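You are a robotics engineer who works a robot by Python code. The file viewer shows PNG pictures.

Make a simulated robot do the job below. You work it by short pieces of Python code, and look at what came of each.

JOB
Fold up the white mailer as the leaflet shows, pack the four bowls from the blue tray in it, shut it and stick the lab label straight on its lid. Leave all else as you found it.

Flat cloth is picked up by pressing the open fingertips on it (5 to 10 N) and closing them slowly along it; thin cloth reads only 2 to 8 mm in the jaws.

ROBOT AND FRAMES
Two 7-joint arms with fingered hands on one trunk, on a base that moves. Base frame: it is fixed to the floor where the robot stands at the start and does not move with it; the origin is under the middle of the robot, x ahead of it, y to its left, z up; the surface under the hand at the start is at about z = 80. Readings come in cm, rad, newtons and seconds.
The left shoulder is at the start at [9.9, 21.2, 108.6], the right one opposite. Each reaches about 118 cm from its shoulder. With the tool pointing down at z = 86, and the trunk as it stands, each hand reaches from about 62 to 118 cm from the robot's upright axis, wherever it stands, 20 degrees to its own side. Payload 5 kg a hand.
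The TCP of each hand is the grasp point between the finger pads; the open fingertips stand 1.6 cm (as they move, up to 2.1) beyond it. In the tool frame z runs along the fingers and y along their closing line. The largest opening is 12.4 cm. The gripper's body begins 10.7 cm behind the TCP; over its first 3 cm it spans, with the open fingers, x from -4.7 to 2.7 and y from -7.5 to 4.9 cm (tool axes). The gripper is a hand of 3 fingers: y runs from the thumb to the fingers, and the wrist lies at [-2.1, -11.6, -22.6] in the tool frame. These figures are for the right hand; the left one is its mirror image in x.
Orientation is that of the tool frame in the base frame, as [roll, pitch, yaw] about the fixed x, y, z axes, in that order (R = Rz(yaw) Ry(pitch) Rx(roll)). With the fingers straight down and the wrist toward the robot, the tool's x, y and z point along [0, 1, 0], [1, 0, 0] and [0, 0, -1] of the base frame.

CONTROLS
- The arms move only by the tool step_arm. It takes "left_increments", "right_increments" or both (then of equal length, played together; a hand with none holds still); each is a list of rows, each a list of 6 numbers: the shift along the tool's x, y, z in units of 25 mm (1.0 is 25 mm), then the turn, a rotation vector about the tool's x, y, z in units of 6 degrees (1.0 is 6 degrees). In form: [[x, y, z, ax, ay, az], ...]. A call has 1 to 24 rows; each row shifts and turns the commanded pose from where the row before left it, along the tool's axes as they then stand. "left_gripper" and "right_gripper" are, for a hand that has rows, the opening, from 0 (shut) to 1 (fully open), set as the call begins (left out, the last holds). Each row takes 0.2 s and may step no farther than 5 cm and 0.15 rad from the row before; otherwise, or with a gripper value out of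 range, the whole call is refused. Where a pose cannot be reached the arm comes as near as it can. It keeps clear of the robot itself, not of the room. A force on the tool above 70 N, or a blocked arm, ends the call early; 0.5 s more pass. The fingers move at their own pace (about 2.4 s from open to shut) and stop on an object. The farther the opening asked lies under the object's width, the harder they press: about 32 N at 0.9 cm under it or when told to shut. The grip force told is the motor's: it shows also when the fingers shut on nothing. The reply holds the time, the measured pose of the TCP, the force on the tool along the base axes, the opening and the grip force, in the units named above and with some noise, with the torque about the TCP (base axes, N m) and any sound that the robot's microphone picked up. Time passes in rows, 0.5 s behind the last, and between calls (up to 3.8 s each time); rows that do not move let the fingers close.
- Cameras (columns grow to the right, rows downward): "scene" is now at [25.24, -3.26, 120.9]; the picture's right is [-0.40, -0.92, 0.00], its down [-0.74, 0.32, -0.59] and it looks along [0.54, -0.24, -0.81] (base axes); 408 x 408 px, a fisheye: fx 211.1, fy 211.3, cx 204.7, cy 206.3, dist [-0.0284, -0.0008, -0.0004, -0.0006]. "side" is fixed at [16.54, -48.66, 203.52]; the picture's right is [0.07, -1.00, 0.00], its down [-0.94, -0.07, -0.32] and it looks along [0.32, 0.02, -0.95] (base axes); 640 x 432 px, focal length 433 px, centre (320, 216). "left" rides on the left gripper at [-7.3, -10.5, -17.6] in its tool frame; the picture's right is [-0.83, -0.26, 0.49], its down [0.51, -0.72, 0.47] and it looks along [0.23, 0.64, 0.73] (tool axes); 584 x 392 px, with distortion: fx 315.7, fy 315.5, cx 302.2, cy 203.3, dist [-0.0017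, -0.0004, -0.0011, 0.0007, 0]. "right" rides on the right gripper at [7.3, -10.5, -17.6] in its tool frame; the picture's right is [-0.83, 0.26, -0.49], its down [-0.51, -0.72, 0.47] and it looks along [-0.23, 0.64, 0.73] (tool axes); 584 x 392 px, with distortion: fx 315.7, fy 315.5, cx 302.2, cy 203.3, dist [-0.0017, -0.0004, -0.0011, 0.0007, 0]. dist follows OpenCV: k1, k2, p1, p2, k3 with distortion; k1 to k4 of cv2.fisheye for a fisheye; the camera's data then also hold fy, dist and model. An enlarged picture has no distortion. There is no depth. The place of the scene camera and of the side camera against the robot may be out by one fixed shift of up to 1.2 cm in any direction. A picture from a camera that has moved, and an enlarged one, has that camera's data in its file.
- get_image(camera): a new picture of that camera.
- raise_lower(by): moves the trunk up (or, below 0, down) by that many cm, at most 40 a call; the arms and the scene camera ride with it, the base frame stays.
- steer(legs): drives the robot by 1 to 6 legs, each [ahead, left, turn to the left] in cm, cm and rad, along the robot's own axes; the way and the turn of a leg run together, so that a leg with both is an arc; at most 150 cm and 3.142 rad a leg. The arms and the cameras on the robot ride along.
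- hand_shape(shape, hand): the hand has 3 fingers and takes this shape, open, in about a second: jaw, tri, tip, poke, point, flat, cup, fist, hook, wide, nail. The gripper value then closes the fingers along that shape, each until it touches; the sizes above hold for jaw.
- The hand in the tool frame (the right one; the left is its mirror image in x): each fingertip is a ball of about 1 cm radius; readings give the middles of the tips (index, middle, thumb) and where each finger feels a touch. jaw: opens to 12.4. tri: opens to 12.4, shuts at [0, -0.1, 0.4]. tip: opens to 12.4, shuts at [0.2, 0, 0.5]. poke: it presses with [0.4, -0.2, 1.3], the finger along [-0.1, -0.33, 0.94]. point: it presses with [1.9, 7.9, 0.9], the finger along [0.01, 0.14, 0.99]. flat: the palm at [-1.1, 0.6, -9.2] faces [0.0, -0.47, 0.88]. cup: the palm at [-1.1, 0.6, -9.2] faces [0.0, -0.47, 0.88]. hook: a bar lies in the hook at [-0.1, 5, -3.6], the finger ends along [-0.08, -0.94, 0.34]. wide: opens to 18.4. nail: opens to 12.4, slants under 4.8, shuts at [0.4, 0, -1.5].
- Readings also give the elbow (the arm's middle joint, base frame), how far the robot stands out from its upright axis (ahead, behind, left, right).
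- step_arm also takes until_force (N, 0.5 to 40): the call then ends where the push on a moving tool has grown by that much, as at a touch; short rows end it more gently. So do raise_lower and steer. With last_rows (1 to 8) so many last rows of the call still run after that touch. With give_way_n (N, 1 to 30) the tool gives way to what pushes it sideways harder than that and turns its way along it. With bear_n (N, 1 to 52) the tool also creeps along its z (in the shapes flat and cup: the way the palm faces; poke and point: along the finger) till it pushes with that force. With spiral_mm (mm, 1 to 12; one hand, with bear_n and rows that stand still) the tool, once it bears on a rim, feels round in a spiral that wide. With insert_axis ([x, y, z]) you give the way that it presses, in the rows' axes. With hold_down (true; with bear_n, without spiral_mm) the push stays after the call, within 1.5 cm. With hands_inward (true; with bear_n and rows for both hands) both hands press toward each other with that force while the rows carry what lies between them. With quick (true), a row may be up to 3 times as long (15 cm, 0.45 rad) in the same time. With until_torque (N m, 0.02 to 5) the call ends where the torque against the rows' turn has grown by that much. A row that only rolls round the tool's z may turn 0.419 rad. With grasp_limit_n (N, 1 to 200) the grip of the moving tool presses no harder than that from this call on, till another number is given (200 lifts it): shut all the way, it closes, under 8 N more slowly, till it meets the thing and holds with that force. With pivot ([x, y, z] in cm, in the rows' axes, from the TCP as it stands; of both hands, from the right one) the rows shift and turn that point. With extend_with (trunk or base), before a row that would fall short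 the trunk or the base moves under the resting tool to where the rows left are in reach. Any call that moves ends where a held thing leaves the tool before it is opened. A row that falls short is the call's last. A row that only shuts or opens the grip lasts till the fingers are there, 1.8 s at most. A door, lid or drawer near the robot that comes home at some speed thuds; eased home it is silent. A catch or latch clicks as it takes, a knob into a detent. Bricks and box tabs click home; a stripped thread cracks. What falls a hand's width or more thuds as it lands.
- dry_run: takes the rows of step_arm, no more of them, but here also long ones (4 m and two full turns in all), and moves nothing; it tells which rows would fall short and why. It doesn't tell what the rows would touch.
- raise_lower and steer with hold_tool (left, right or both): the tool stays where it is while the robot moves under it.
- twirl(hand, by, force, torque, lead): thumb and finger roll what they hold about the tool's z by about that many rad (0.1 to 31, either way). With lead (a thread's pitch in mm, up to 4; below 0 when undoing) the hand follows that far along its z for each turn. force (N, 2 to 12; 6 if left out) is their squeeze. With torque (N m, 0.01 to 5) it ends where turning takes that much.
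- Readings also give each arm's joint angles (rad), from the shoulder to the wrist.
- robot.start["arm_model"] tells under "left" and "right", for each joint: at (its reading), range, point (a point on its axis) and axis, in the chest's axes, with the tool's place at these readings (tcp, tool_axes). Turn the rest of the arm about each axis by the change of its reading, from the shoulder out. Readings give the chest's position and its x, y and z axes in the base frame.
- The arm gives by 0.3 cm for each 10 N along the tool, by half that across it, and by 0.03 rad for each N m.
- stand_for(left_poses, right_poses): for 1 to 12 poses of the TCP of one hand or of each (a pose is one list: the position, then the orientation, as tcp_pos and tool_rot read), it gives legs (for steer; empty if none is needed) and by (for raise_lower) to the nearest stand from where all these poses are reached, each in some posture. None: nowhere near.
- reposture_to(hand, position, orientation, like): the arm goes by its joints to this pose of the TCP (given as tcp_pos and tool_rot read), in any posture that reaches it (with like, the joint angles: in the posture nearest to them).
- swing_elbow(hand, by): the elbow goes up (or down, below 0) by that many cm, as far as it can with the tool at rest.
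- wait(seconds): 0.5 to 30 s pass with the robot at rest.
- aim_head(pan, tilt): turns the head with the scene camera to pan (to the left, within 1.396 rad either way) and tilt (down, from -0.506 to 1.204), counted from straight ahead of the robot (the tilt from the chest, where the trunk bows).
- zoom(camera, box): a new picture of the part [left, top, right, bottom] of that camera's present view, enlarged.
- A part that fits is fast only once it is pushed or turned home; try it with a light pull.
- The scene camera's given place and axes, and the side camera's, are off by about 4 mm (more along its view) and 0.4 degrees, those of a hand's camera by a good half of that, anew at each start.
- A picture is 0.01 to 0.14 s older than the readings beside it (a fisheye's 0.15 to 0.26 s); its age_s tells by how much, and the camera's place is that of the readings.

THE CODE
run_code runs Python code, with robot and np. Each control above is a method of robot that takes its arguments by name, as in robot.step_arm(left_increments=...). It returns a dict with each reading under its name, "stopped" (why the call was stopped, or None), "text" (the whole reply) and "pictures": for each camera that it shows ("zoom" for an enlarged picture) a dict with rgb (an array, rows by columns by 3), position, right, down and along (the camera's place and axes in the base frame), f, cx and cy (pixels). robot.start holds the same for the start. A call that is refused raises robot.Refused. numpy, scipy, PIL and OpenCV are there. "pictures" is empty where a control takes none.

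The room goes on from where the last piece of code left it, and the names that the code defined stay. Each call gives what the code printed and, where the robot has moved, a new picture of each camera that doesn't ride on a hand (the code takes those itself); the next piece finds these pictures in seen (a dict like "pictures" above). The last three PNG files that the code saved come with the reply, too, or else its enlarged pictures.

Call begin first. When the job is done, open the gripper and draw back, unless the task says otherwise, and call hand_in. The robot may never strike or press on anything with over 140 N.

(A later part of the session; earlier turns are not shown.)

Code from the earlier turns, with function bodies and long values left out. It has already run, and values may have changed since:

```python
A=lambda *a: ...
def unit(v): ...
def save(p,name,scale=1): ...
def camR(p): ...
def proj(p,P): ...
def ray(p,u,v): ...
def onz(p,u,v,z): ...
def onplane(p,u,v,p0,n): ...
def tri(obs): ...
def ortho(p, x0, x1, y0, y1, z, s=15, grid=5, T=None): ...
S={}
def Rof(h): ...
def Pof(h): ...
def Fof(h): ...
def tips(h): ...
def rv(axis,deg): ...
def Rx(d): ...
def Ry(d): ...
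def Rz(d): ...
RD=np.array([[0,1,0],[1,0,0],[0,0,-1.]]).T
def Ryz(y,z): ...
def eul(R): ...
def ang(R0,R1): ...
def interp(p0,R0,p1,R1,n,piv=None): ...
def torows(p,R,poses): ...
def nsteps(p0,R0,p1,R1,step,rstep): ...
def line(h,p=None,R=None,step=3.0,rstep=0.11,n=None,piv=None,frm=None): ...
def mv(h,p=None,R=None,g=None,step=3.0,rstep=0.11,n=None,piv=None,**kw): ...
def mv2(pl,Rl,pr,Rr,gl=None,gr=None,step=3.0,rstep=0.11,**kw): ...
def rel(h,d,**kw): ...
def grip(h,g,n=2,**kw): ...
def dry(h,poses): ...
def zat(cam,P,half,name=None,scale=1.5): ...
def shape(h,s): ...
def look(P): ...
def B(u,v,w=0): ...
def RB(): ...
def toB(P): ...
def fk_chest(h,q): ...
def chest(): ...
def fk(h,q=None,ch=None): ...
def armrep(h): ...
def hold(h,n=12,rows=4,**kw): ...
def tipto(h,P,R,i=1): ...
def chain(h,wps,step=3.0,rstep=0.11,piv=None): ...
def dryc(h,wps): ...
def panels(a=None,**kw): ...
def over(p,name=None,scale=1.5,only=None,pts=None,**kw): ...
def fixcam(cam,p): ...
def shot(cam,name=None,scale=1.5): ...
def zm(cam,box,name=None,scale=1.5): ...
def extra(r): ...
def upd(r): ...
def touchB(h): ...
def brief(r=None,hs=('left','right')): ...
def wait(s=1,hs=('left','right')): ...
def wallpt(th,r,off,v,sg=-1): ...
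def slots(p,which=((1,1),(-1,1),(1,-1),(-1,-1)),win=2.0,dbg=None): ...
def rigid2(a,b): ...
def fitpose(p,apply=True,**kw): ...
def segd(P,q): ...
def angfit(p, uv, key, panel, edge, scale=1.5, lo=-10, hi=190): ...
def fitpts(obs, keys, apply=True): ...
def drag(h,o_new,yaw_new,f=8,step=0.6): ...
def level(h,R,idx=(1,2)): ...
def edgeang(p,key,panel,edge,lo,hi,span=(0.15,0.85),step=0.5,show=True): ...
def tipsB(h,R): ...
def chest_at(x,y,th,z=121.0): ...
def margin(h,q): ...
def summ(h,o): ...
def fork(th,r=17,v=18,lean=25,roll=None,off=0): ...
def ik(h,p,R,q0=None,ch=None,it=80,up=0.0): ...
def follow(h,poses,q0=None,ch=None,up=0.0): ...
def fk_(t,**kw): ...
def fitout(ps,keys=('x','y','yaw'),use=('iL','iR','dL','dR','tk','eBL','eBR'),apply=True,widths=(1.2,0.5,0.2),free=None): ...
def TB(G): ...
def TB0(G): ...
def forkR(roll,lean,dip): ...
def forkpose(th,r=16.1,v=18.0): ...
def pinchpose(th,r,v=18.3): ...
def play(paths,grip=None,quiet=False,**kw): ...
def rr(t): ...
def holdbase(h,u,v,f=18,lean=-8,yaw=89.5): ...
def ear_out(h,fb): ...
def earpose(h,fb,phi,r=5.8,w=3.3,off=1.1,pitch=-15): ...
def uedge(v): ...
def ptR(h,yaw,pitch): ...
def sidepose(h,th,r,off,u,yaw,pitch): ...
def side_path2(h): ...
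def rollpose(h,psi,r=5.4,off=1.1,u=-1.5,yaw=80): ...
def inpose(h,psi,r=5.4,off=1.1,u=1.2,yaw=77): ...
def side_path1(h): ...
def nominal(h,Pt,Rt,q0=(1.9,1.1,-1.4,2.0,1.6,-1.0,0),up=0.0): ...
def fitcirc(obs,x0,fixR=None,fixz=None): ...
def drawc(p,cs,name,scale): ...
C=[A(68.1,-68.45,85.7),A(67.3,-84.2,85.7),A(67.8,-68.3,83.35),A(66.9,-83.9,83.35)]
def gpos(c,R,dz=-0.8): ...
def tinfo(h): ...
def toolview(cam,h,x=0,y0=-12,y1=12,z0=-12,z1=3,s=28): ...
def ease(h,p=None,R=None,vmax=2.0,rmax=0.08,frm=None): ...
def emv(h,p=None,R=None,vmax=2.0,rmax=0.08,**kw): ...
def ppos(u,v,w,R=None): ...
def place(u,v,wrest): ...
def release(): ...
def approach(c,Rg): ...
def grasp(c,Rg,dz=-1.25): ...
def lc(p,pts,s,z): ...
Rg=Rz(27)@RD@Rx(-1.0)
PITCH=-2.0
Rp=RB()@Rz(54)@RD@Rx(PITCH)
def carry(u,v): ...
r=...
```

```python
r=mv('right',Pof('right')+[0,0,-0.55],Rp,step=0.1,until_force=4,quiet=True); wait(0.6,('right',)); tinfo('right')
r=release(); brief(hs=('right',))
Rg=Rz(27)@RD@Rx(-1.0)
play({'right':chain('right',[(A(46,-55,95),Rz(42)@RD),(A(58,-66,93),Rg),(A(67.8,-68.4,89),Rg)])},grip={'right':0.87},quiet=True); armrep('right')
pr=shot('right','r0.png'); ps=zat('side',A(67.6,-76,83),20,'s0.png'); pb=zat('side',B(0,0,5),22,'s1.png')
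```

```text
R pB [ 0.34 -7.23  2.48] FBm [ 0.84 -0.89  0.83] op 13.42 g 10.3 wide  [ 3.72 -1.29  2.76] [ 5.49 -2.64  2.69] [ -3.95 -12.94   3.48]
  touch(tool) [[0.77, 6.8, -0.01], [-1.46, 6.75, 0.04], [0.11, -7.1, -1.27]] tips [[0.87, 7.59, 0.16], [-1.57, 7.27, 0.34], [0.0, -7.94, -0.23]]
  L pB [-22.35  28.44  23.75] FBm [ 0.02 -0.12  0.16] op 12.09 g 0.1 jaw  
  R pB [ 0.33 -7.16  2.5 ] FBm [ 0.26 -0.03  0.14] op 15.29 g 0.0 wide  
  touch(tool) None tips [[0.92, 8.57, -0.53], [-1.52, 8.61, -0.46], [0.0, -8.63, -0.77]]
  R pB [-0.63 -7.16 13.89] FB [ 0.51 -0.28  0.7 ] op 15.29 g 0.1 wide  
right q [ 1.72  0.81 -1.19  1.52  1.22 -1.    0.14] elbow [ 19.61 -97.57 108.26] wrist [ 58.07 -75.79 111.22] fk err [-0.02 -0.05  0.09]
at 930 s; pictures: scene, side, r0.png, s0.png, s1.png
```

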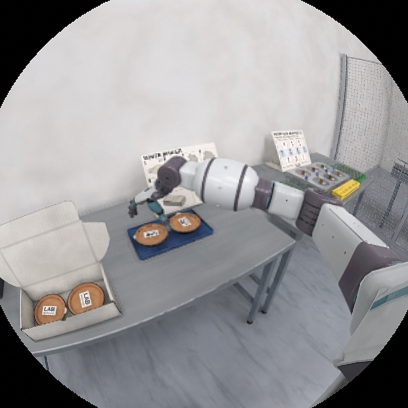

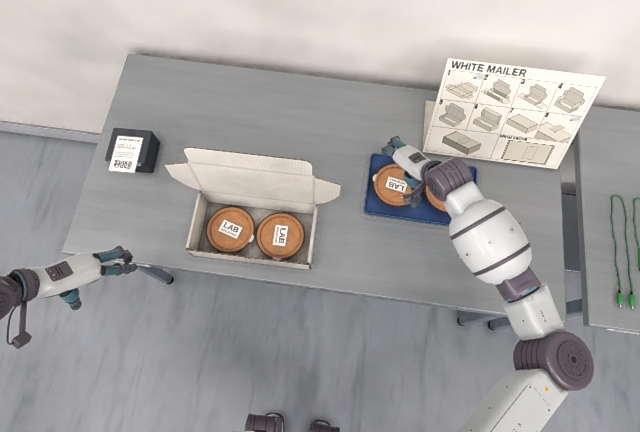

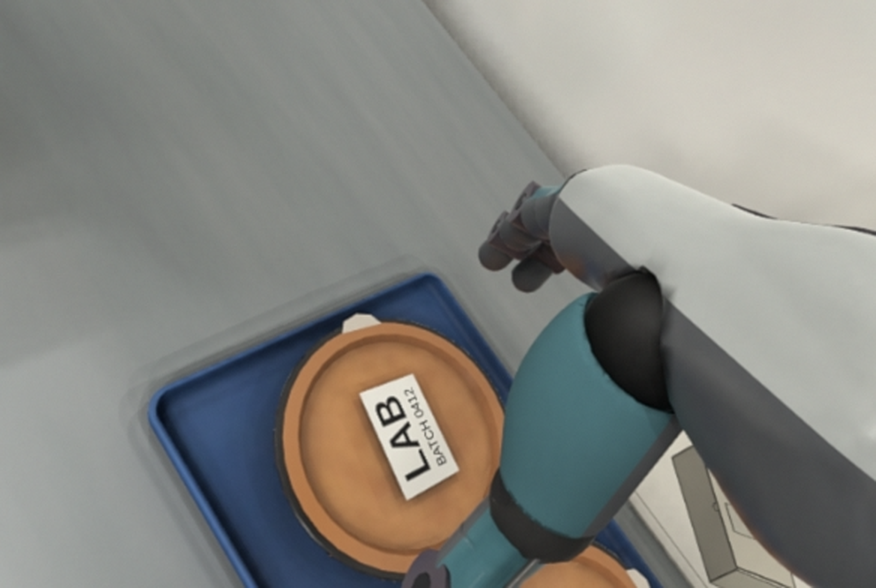

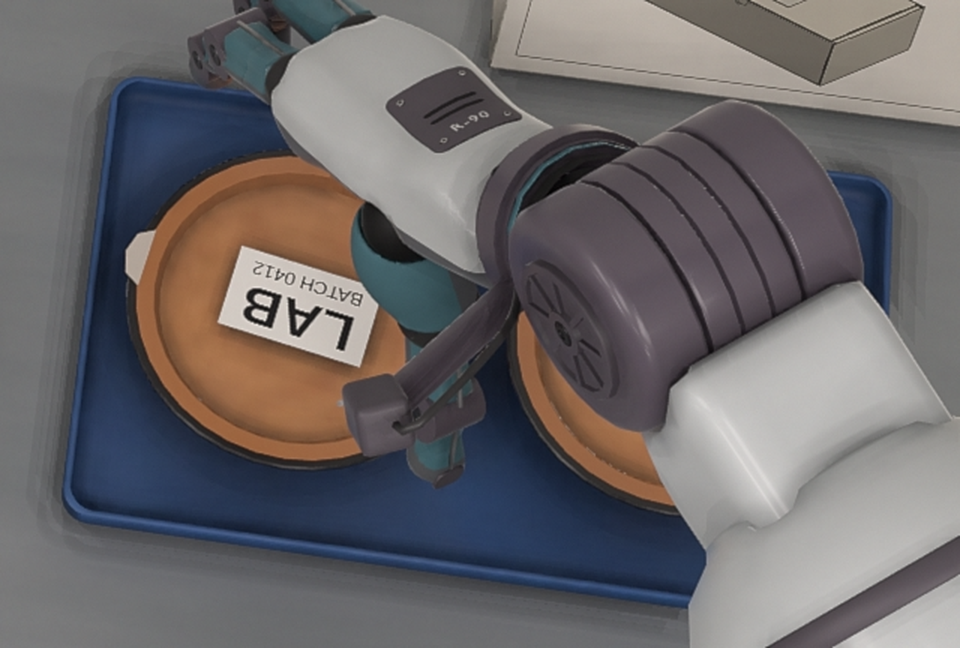

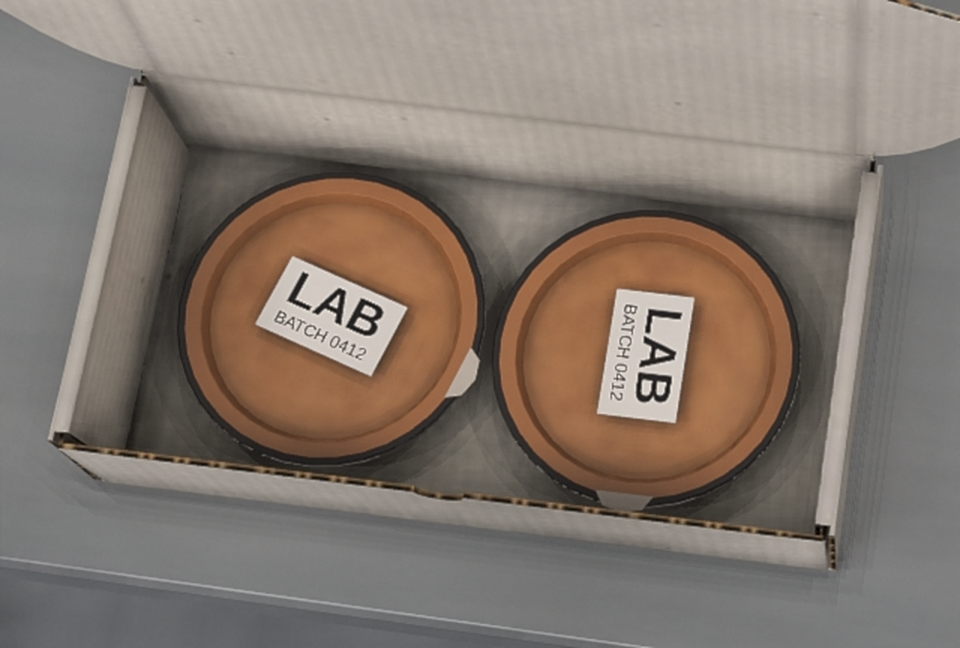

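```python
b=[(360,392),(413,374),(459,469),(406,500)]
print(lc(pr,b,1.5,83.15), lc(ps,[(241,247),(361,367)],1.5,83.15))
print('box bowls',toB(lc(pb,[(292,256),(407,307),(372,377),(256,324)],1.5,82.95)),toB(lc(pb,[(617,289),(695,297),(675,423),(597,413)],1.5,82.95)))
c=lc(pr,b,1.5,83.15); C[2]=A(c[0]-0.05,c[1],83.1); print(C[2])
PITCH=-0.3
Rg=Rz(27)@RD@Rx(PITCH)
def grasp(c,Rg,dz=-1.5,F=13):
    mv('right',gpos(c,Rg,1.5),Rg,step=1,quiet=True)
    r=mv('right',gpos(c,Rg,dz),Rg,step=0.4,until_force=4,quiet=True); wait(0.5,('right',)); tinfo('right')
    if r['stopped']: return
    grip('right',0.68,n=10,grasp_limit_n=F); tinfo('right')
    for k in range(4):
        r=upd(robot.step_arm(right_increments=[[0,0,-0.12,0,0,0]]+[[0]*6]*4)); extra(r); brief(hs=('right',)); tinfo('right')
        if r['stopped'] or S['right_opening']<12.9: break
grasp(C[2],Rg)
zat('scene',C[2],12,'c0.png')
```

```text
[ 68.23 -68.54  83.15] [ 67.92 -68.49  83.15]
box bowls [0.26 7.4  2.75] [ 0.17 -7.31  2.75]
[ 68.18 -68.54  83.1 ]
  R pB [ 20.12 -39.35   1.44] FBm [0.12 0.27 0.01] op 16.03 g 0.1 wide  
  touch(tool) None tips [[0.85, 8.95, -0.83], [-1.55, 8.96, -0.7], [0.02, -9.12, -0.74]]
  L pB [-22.35  28.49  23.91] FBm [ 0.11 -0.08  0.09] op 12.09 g 0.1 jaw  
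  R pB [ 20.2  -39.56   1.62] FBm [-0.01  0.08  2.41] op 13.39 g 12.9 wide  [ 25.86 -35.45   2.75] [ 26.91 -37.25   1.83] [ 14.1  -43.19   2.74]
  touch(tool) [[0.78, 6.96, -1.06], [-1.3, 6.97, -0.14], [-0.15, -7.09, -1.19]] tips [[0.9, 8.0, -0.03], [-1.51, 7.07, 0.44], [0.02, -7.91, -0.2]]
  R pB [ 20.2  -39.55   1.67] FBm [ 0.11  0.33 -0.39] op 13.36 g 12.8 wide  [ 25.78 -35.47   2.8 ] [ 26.85 -37.45   2.06] [ 14.12 -43.17   2.88]
  touch(tool) [[0.78, 6.87, -1.08], [-1.46, 6.82, -0.33], [-0.14, -7.07, -1.26]] tips [[0.93, 7.83, 0.15], [-1.51, 7.07, 0.44], [-0.02, -8.01, -0.21]]
  R pB [ 20.32 -39.41   1.76] FBm [ 0.03  0.11 -2.43] op 13.37 g 13.2 wide  [ 25.85 -35.39   2.75] [ 26.85 -37.23   2.48] [ 14.17 -43.1    2.93]
  touch(tool) [[0.75, 6.8, -0.95], [-1.34, 6.76, -0.67], [-0.16, -7.16, -1.22]] tips [[0.93, 7.61, 0.14], [-1.6, 7.09, 0.42], [0.07, -7.95, -0.25]]
  R pB [ 20.39 -39.44   2.17] FBm [-0.19  0.15 -2.17] op 13.26 g 13.0 wide  [ 25.8  -35.37   2.93] [ 26.84 -37.43   2.75] [ 14.18 -43.12   3.25]
  touch(tool) [[0.85, 6.72, -0.72], [-1.45, 6.61, -0.53], [-0.13, -7.21, -1.13]] tips [[0.9, 7.63, 0.2], [-1.46, 7.11, 0.4], [0.0, -8.09, -0.26]]
  R pB [ 20.31 -39.43   2.54] FBm [-0.12  0.07 -2.03] op 13.26 g 13.0 wide  [ 25.78 -35.45   3.15] [ 26.82 -37.28   3.13] [ 14.12 -43.09   3.74]
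  touch(tool) [[0.75, 6.73, -0.57], [-1.36, 6.73, -0.54], [-0.12, -7.18, -1.25]] tips [[0.9, 7.63, 0.2], [-1.46, 7.11, 0.4], [0.0, -8.09, -0.26]]
at 941 s; pictures: scene, side, c0.png
```

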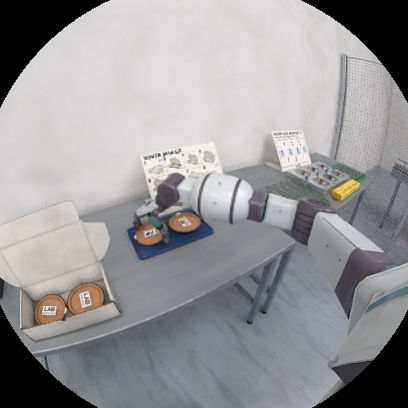

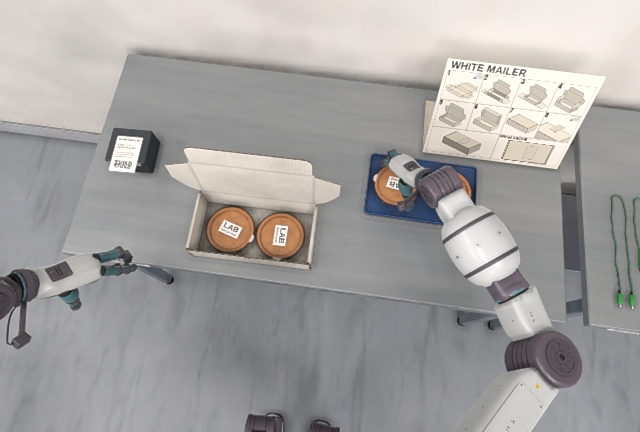

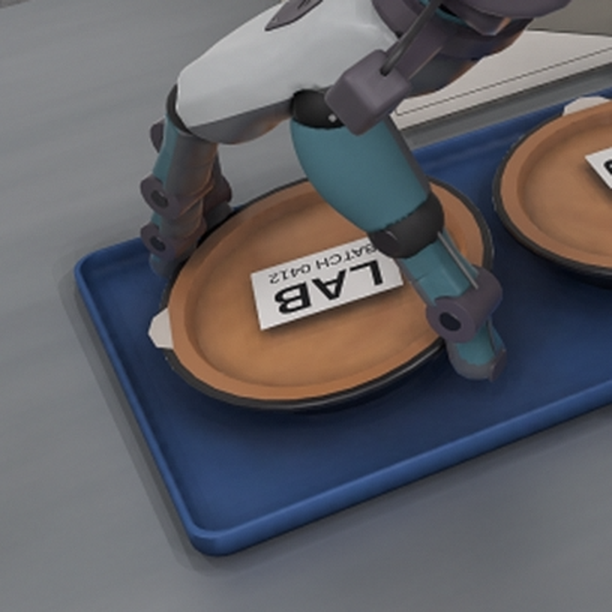

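```python
Rp=RB()@Rz(54)@RD@Rx(-1.0)
def carry(u,v,vm=1.2):
    p0=Pof('right')
    for p,R in [(A(p0[0]-0.3,p0[1],max(p0[2],85.3)),Rg),(A((p0[0]+50)/2,(p0[1]-60)/2,85.3),Rz(35)@RD@Rx(-0.6)),(A(50,-60,85.3),Rz(43)@RD@Rx(-1)),(A(48,-58,91.8),Rp),(ppos(u-1.0,-7.3,11.6),Rp),(ppos(u,v,11),Rp)]:
        r=emv('right',p,R,vmax=vm,rmax=0.04,quiet=True); tinfo('right')
        if r['stopped']: return r
    wait(0.6,('right',)); tinfo('right'); armrep('right'); return r
r=carry(0.25,7.3)
pr=shot('right','r0.png'); ps=zat('side',B(0,3,5),22,'s0.png')
```

```text
touch(tool) [[0.7, 6.71, -0.4], [-1.43, 6.76, -0.39], [-0.1, -7.21, -1.2]] tips [[0.89, 7.54, 0.23], [-1.46, 7.11, 0.4], [0.0, -8.09, -0.26]]
  touch(tool) [[0.72, 6.63, -0.14], [-1.34, 6.67, -0.36], [-0.08, -7.11, -1.23]] tips [[0.84, 7.36, 0.19], [-1.5, 7.1, 0.53], [0.0, -8.09, -0.26]]
  touch(tool) [[0.73, 6.69, -0.08], [-1.31, 6.63, -0.43], [-0.09, -7.25, -1.22]] tips [[0.84, 7.36, 0.19], [-1.5, 7.1, 0.53], [0.0, -8.09, -0.26]]
  touch(tool) [[0.73, 6.61, 0.01], [-1.28, 6.63, -0.43], [-0.17, -7.19, -1.15]] tips [[0.84, 7.36, 0.19], [-1.5, 7.1, 0.53], [0.0, -8.09, -0.26]]
  touch(tool) [[0.65, 6.75, -0.01], [-1.26, 6.61, -0.44], [-0.1, -7.23, -1.2]] tips [[0.84, 7.36, 0.19], [-1.5, 7.1, 0.53], [0.0, -8.09, -0.26]]
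  touch(tool) [[0.64, 6.71, 0.08], [-1.29, 6.67, -0.4], [-0.07, -7.22, -1.17]] tips [[0.84, 7.36, 0.19], [-1.5, 7.1, 0.53], [0.0, -8.09, -0.26]]
  R pB [ 0.19  7.47 10.91] FBm [-0.45  0.13 -2.28] op 13.34 g 12.9 wide  [ 3.69 13.24 10.88] [ 5.24 12.09 11.43] [-3.99  1.54 12.05]
  touch(tool) [[0.57, 6.72, 0.14], [-1.36, 6.72, -0.41], [-0.11, -7.24, -1.26]] tips [[0.84, 7.36, 0.19], [-1.5, 7.1, 0.53], [0.0, -8.09, -0.26]]
right q [ 1.77  0.22 -1.34  1.73  0.97 -1.19  0.52] elbow [ 32.92 -73.07 105.77] wrist [ 44.68 -31.08 113.52] fk err [0.14 0.07 0.04]
at 960 s; pictures: scene, side, r0.png, s0.png
```

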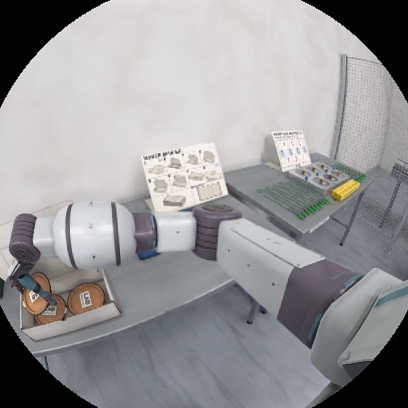

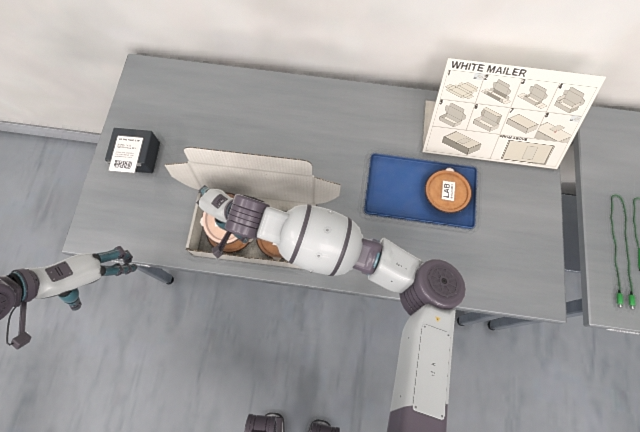

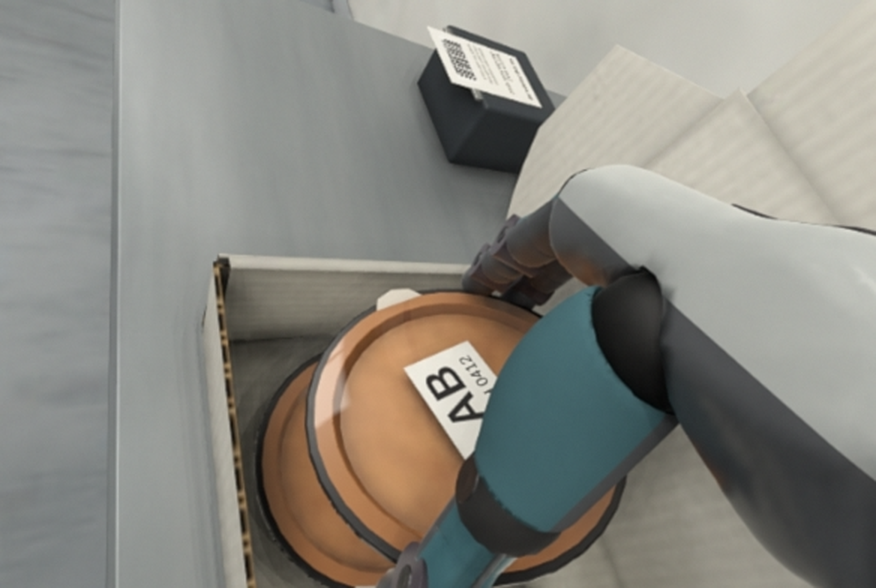

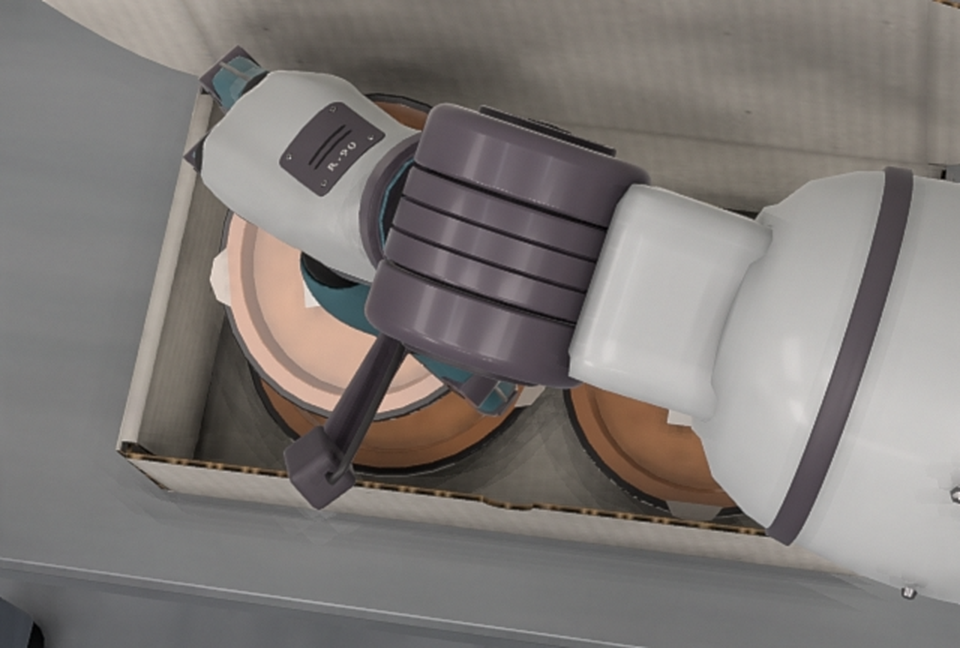

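```python
r=emv('right',ppos(0.25,7.3,7.0),Rp,vmax=0.5,until_force=3); tinfo('right')
for k in range(4):
    r=mv('right',ppos(0.25,7.3,max(4.5,toB(Pof('right'))[2]-1.2)),Rp,step=0.15,until_force=3,quiet=True); wait(0.6,('right',)); tinfo('right')
    if Fof('right')[2]>0.2 or toB(Pof('right'))[2]<4.7: break
pr=shot('right','r0.png')
```

```text
L pB [-22.34  28.52  23.78] FB [-0.74  0.76  0.1 ] op 12.09 g 0.1 jaw  
  R pB [0.38 7.52 6.85] FB [-0.11  0.29 -2.1 ] op 13.34 g 13.0 wide  [ 3.87 13.29  6.83] [ 5.37 12.18  7.33] [-3.73  1.68  7.9 ]
  touch(tool) [[0.58, 6.72, 0.13], [-1.29, 6.71, -0.37], [-0.11, -7.12, -1.17]] tips [[0.84, 7.36, 0.19], [-1.5, 7.1, 0.53], [0.0, -8.09, -0.26]]
  R pB [0.23 7.67 5.94] FBm [ 0.19 -0.31 -0.79] op 13.45 g 12.6 wide  [ 3.71 13.49  6.03] [ 5.29 12.25  6.36] [-3.96  1.82  7.03]
  touch(tool) [[0.62, 6.75, 0.02], [-1.39, 6.69, -0.31], [-0.05, -7.18, -1.21]] tips [[0.84, 7.36, 0.19], [-1.48, 7.23, 0.42], [0.0, -8.09, -0.26]]
  R pB [0.36 7.58 4.79] FBm [ 0.29 -0.57  0.83] op 13.56 g 12.5 wide  [ 3.72 13.43  5.23] [ 5.47 11.97  5.04] [-3.78  1.71  5.75]
  touch(tool) [[0.74, 6.72, -0.3], [-1.53, 6.57, -0.11], [-0.13, -7.16, -1.11]] tips [[0.84, 7.36, 0.19], [-1.62, 7.21, 0.37], [0.0, -8.09, -0.26]]
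at 969 s; pictures: scene, side, r0.png
```

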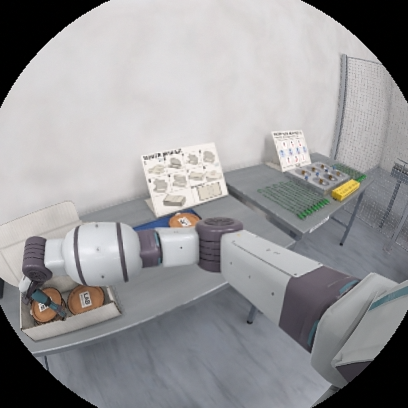

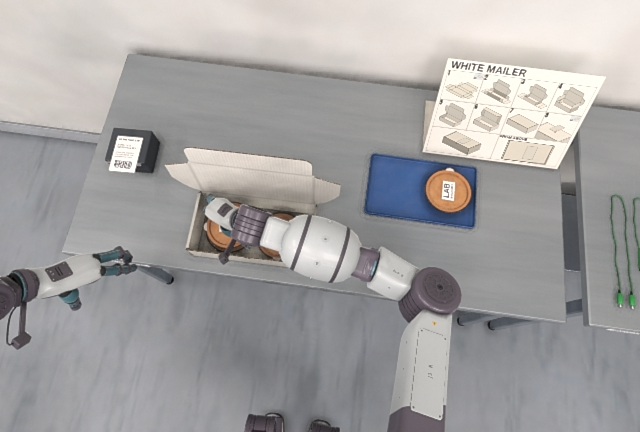

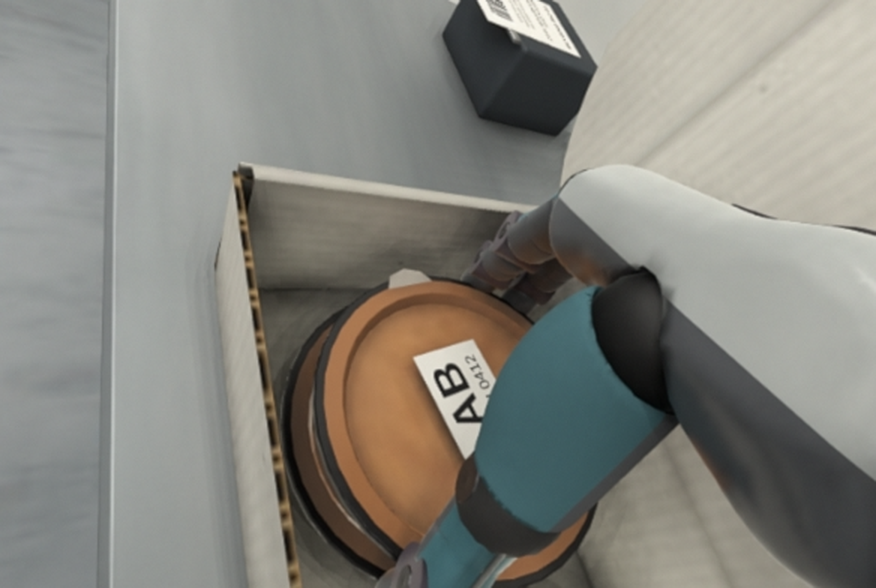

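```python
r=release(); brief(hs=('right',))
Rg=Rz(27)@RD@Rx(-0.3)
play({'right':chain('right',[(A(48,-40,96),Rp),(A(46,-55,95),Rz(42)@RD),(A(58,-78,93),Rg),(A(67.2,-84,89),Rg)])},grip={'right':0.87},quiet=True); armrep('right')
pr=shot('right','r0.png'); ps=zat('side',A(67.2,-84,83),12,'s0.png'); pb=zat('side',B(0,0,5),22,'s1.png')
```

```text
L pB [-22.35  28.51  23.8 ] FBm [-0.24  0.04 -0.2 ] op 12.09 g 0.2 jaw  
  R pB [0.35 7.67 4.74] FBm [ 0.19 -0.14 -0.02] op 15.39 g 0.1 wide  
  touch(tool) None tips [[0.94, 8.48, -0.45], [-1.62, 8.56, -0.43], [0.02, -8.67, -0.74]]
  R pB [-0.8   7.61 13.85] FB [0.49 0.12 0.1 ] op 15.39 g 0.1 wide  
right q [ 1.71  0.93 -1.13  1.35  1.45 -1.   -0.21] elbow [  15.47 -101.32  109.51] wrist [ 58.6  -91.38 111.41] fk err [-0.04 -0.09  0.05]
at 979 s; pictures: scene, side, r0.png, s0.png, s1.png
```

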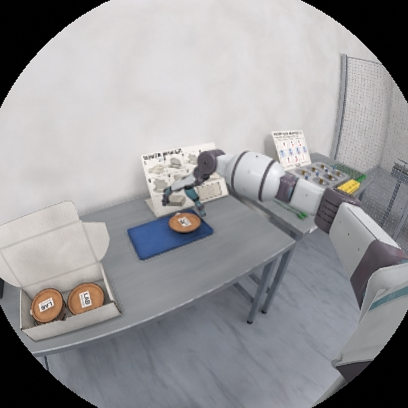

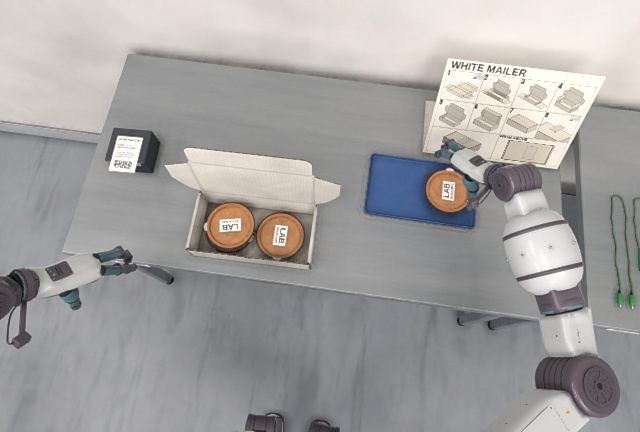

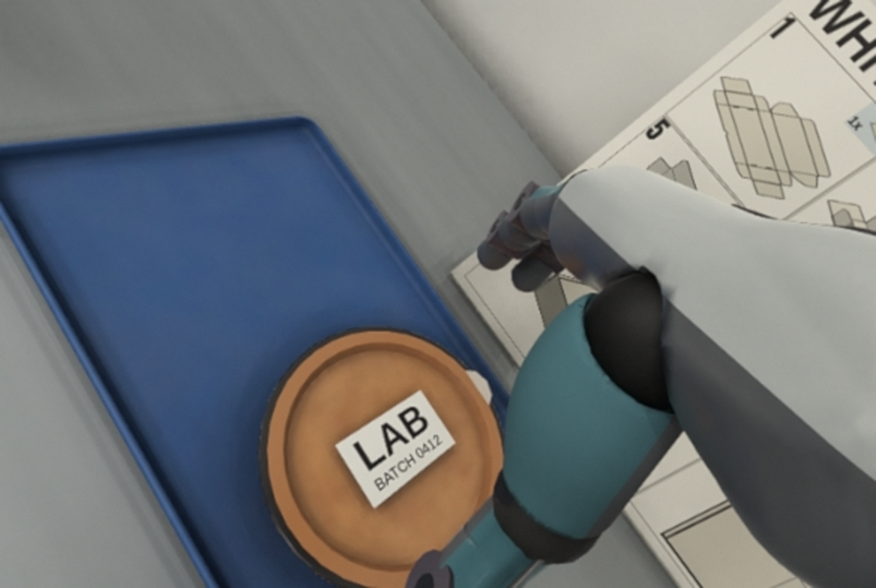

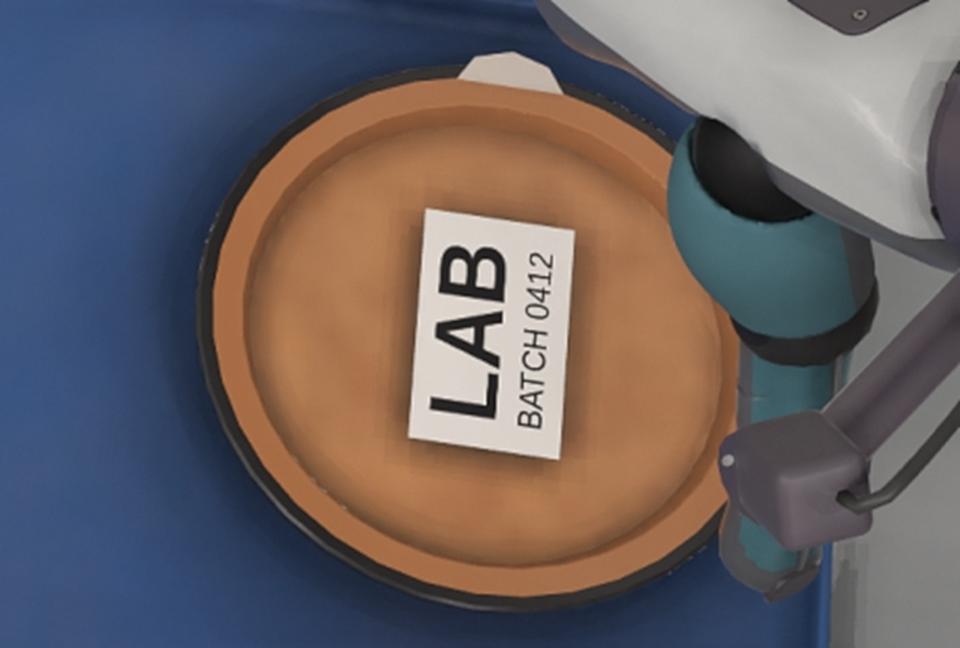

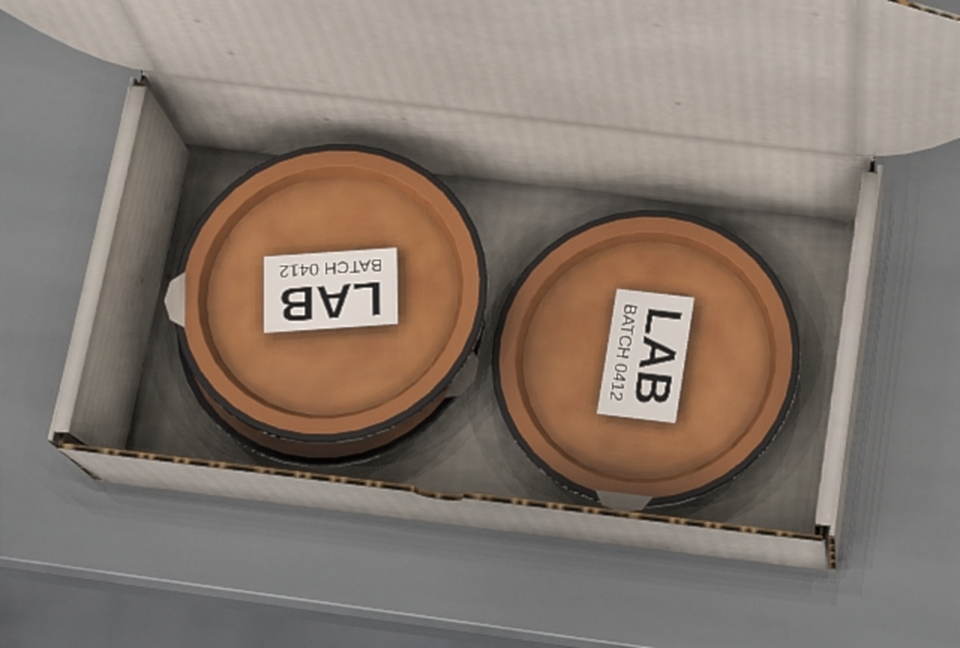

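```python
b=[(335,446),(421,390),(456,443),(375,508)]
print(lc(pr,b,1.5,83.15), lc(ps,[(426,208),(575,231),(560,460),(408,438)],1.5,83.15))
print('box bowls',toB(lc(pb,[(263,256),(397,247),(398,324),(264,333)],1.5,85.4)))
c=lc(pr,b,1.5,83.15); C[3]=A(c[0]-0.05,c[1],83.1); print(C[3])
Rg=Rz(30)@RD@Rx(-0.3)
grasp(C[3],Rg)
zat('scene',C[3],12,'c0.png')
```

```text
[ 67.38 -84.21  83.15] [ 67.09 -84.    83.15]
box bowls [0.79 7.07 5.2 ]
[ 67.33 -84.21  83.1 ]
  R pB [ 19.98 -55.12   1.3 ] FBm [-0.05 -0.36  0.38] op 16.03 g 0.0 wide  
  touch(tool) None tips [[0.9, 8.91, -0.84], [-1.51, 8.98, -0.63], [-0.01, -8.98, -0.94]]
  L pB [-22.39  28.52  23.81] FBm [ 0.03  0.   -0.13] op 12.09 g 0.0 jaw  
  R pB [ 19.93 -55.07   1.57] FBm [-0.07  0.09  2.41] op 13.82 g 12.7 wide  [ 25.1  -50.61   2.76] [ 26.45 -52.66   2.57] [ 13.86 -58.93   2.7 ]
  touch(tool) [[0.97, 6.77, -1.13], [-1.48, 6.8, -0.94], [0.02, -7.19, -1.19]] tips [[0.95, 7.67, 0.05], [-1.46, 7.19, 0.26], [0.05, -7.91, -0.3]]
  R pB [ 20.11 -55.01   1.62] FBm [-0.21  0.09 -1.32] op 13.69 g 12.5 wide  [ 25.33 -50.44   2.74] [ 26.61 -52.66   2.54] [ 14.04 -58.83   2.63]
  touch(tool) [[1.04, 6.87, -1.06], [-1.52, 6.75, -0.87], [0.06, -7.16, -1.07]] tips [[0.95, 7.67, 0.05], [-1.52, 7.16, 0.29], [0.05, -7.91, -0.3]]
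  R pB [ 20.07 -55.2    1.76] FBm [ 0.17 -0.28 -2.17] op 13.6 g 12.7 wide  [ 25.28 -50.71   2.73] [ 26.53 -52.82   2.47] [ 13.93 -59.09   2.83]
  touch(tool) [[0.98, 6.82, -0.92], [-1.47, 6.73, -0.67], [0.04, -7.26, -1.12]] tips [[0.95, 7.67, 0.05], [-1.52, 7.16, 0.29], [-0.05, -7.96, -0.28]]
  R pB [ 20.01 -55.21   2.08] FBm [ 0.09 -0.06 -2.26] op 13.39 g 12.8 wide  [ 25.11 -50.78   3.  ] [ 26.36 -52.97   2.86] [ 13.86 -59.17   3.24]
  touch(tool) [[0.98, 6.69, -0.87], [-1.54, 6.56, -0.74], [-0.02, -7.31, -1.21]] tips [[0.87, 7.51, 0.08], [-1.56, 7.09, 0.38], [-0.12, -8.06, -0.28]]
  R pB [ 20.14 -55.27   2.45] FBm [-0.24  0.09 -2.24] op 13.36 g 12.9 wide  [ 25.29 -50.86   3.34] [ 26.59 -53.01   3.25] [ 14.11 -59.27   3.56]
  touch(tool) [[0.94, 6.72, -0.84], [-1.57, 6.66, -0.76], [-0.11, -7.23, -1.16]] tips [[0.81, 7.59, 0.16], [-1.56, 7.09, 0.38], [0.01, -8.09, -0.31]]
at 990 s; pictures: scene, side, c0.png
```

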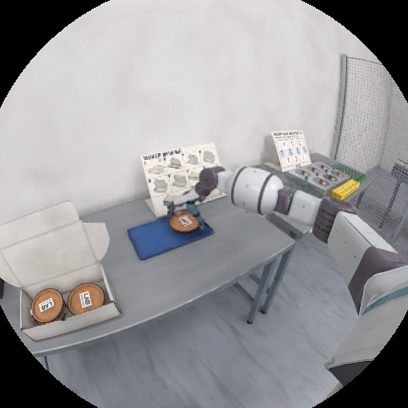

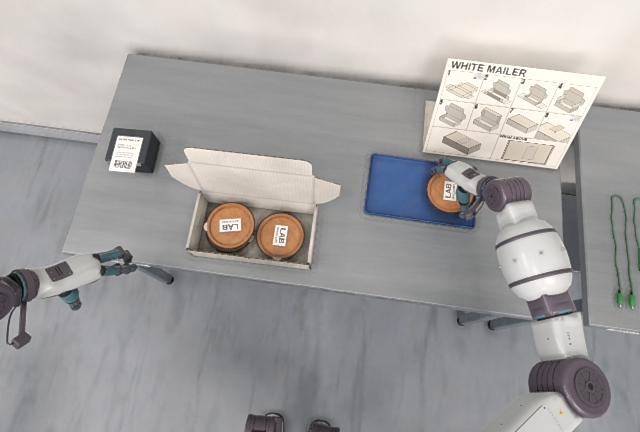

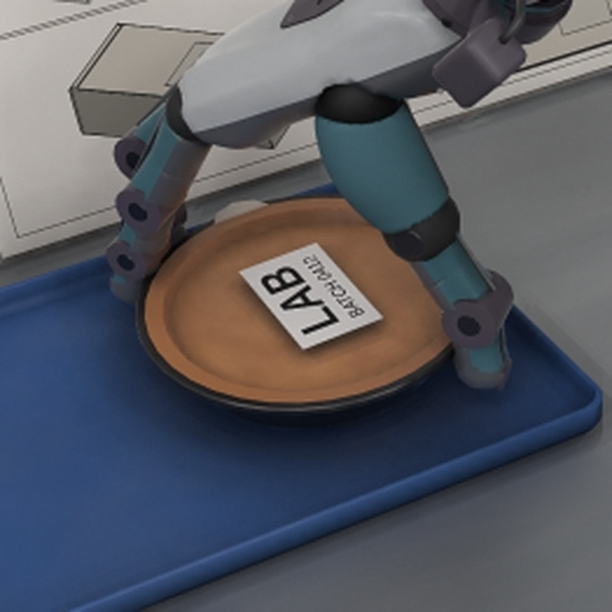

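```python
Rp=RB()@Rz(52.5)@RD@Rx(-1.0)
r=carry(0.2,-7.6)
pr=shot('right','r0.png'); ps=zat('side',B(0,-3,5),22,'s0.png')
```

```text
touch(tool) [[0.93, 6.7, -0.26], [-1.49, 6.69, -0.57], [0.02, -7.17, -1.12]] tips [[0.89, 7.5, 0.22], [-1.56, 7.09, 0.38], [0.01, -8.09, -0.31]]
  touch(tool) [[0.87, 6.68, -0.18], [-1.36, 6.69, -0.6], [-0.02, -7.22, -1.1]] tips [[0.89, 7.5, 0.22], [-1.56, 7.09, 0.38], [0.0, -8.08, -0.29]]
  touch(tool) [[0.74, 6.75, -0.17], [-1.41, 6.67, -0.45], [0.08, -7.24, -1.1]] tips [[0.89, 7.5, 0.22], [-1.46, 7.14, 0.54], [-0.1, -8.08, -0.27]]
  touch(tool) [[0.79, 6.7, -0.11], [-1.38, 6.77, -0.54], [0.04, -7.23, -1.08]] tips [[0.89, 7.5, 0.22], [-1.56, 7.05, 0.36], [0.02, -8.15, -0.31]]
  touch(tool) [[0.94, 6.65, -0.14], [-1.45, 6.63, -0.57], [0.01, -7.13, -1.09]] tips [[0.89, 7.5, 0.22], [-1.56, 7.05, 0.36], [-0.01, -7.99, -0.27]]
  touch(tool) [[0.89, 6.79, -0.05], [-1.48, 6.74, -0.58], [-0.02, -7.16, -1.06]] tips [[0.89, 7.5, 0.22], [-1.56, 7.05, 0.36], [-0.01, -7.99, -0.27]]
  R pB [ 0.16 -7.43 10.96] FBm [-0.05 -0.13 -2.44] op 13.37 g 13.5 wide  [ 3.47 -1.53 11.24] [ 5.31 -3.02 11.77] [ -4.22 -13.1   11.82]
  touch(tool) [[0.96, 6.7, -0.12], [-1.41, 6.65, -0.64], [0.03, -7.14, -1.04]] tips [[0.89, 7.5, 0.22], [-1.56, 7.05, 0.36], [-0.01, -7.99, -0.27]]
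right q [ 1.73  0.52 -1.28  1.94  1.03 -1.16  0.44] elbow [ 27.5  -86.44 105.4 ] wrist [ 43.32 -45.87 113.55] fk err [0.05 0.09 0.14]
at 1009 s; pictures: scene, side, r0.png, s0.png
```

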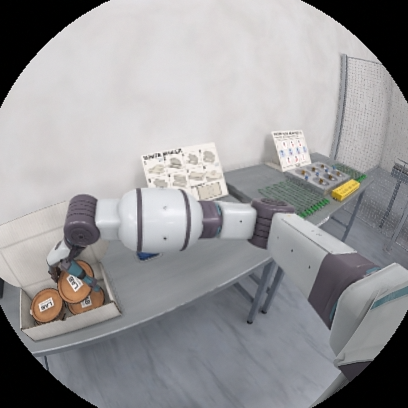

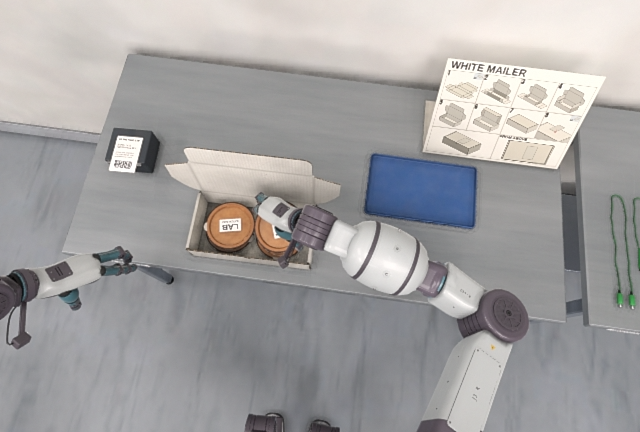

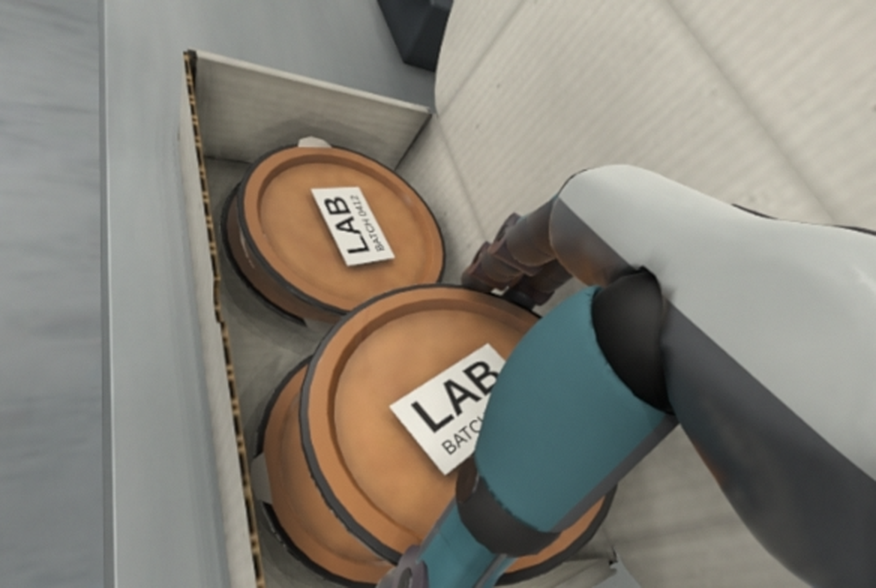

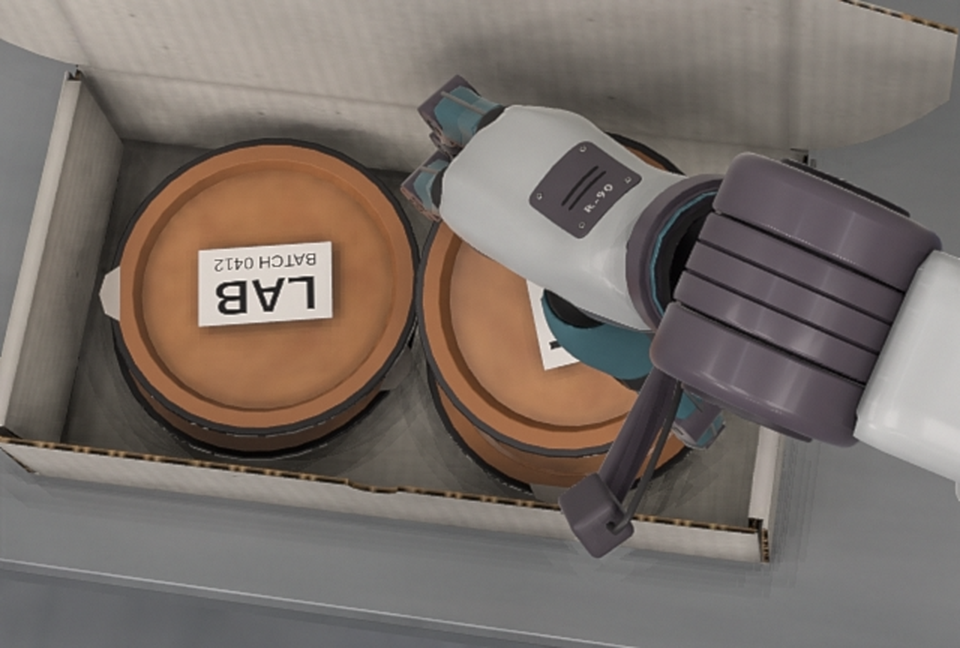

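```python
r=emv('right',ppos(0.2,-7.6,6.6),Rp,vmax=0.5,until_force=3); tinfo('right')
for k in range(4):
    r=mv('right',ppos(0.2,-7.6,max(4.4,toB(Pof('right'))[2]-1.2)),Rp,step=0.15,until_force=3,quiet=True); wait(0.6,('right',)); tinfo('right')
    if Fof('right')[2]>0.2 or toB(Pof('right'))[2]<4.6: break
if toB(Pof('right'))[2]<5.4:
    grip('right',0.815,n=4); tinfo('right')
    r=mv('right',Pof('right')+[0,0,3],step=0.5,until_force=3,quiet=True); brief(hs=('right',))
    mv('right',A(*(Pof('right')+RB()@A(-1,0,0))[:2],94),step=2,quiet=True)
    play({'right':chain('right',[(A(42,-52,98),Rz(42)@RD)])},quiet=True); armrep('right')
pb=zat('side',B(0,0,10),26,'s1.png'); pc=zat('scene',B(0,0,10),26,'c1.png')
```

```text
L pB [-22.33  28.51  23.78] FB [-0.28 -0.31  0.2 ] op 12.09 g 0.0 jaw  
  R pB [ 0.3  -7.32  6.61] FB [-0.49 -0.12 -2.  ] op 13.32 g 13.0 wide  [ 3.75 -1.53  6.68] [ 5.55 -2.85  7.23] [ -4.08 -13.11   7.6 ]
  touch(tool) [[0.8, 6.69, 0.04], [-1.43, 6.75, -0.5], [-0.06, -7.24, -1.11]] tips [[0.89, 7.5, 0.22], [-1.56, 7.05, 0.36], [0.02, -8.07, -0.32]]
  R pB [ 0.21 -7.25  5.7 ] FBm [ 0.77 -0.15  0.55] op 13.46 g 13.0 wide  [ 3.6  -1.38  5.81] [ 5.5  -2.91  6.15] [ -4.17 -13.05   6.62]
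  touch(tool) [[0.88, 6.72, 0.01], [-1.55, 6.67, -0.35], [-0.05, -7.25, -1.04]] tips [[0.89, 7.5, 0.22], [-1.56, 7.05, 0.36], [0.02, -8.07, -0.32]]
at 1015 s; pictures: scene, side, s1.png, c1.png
```

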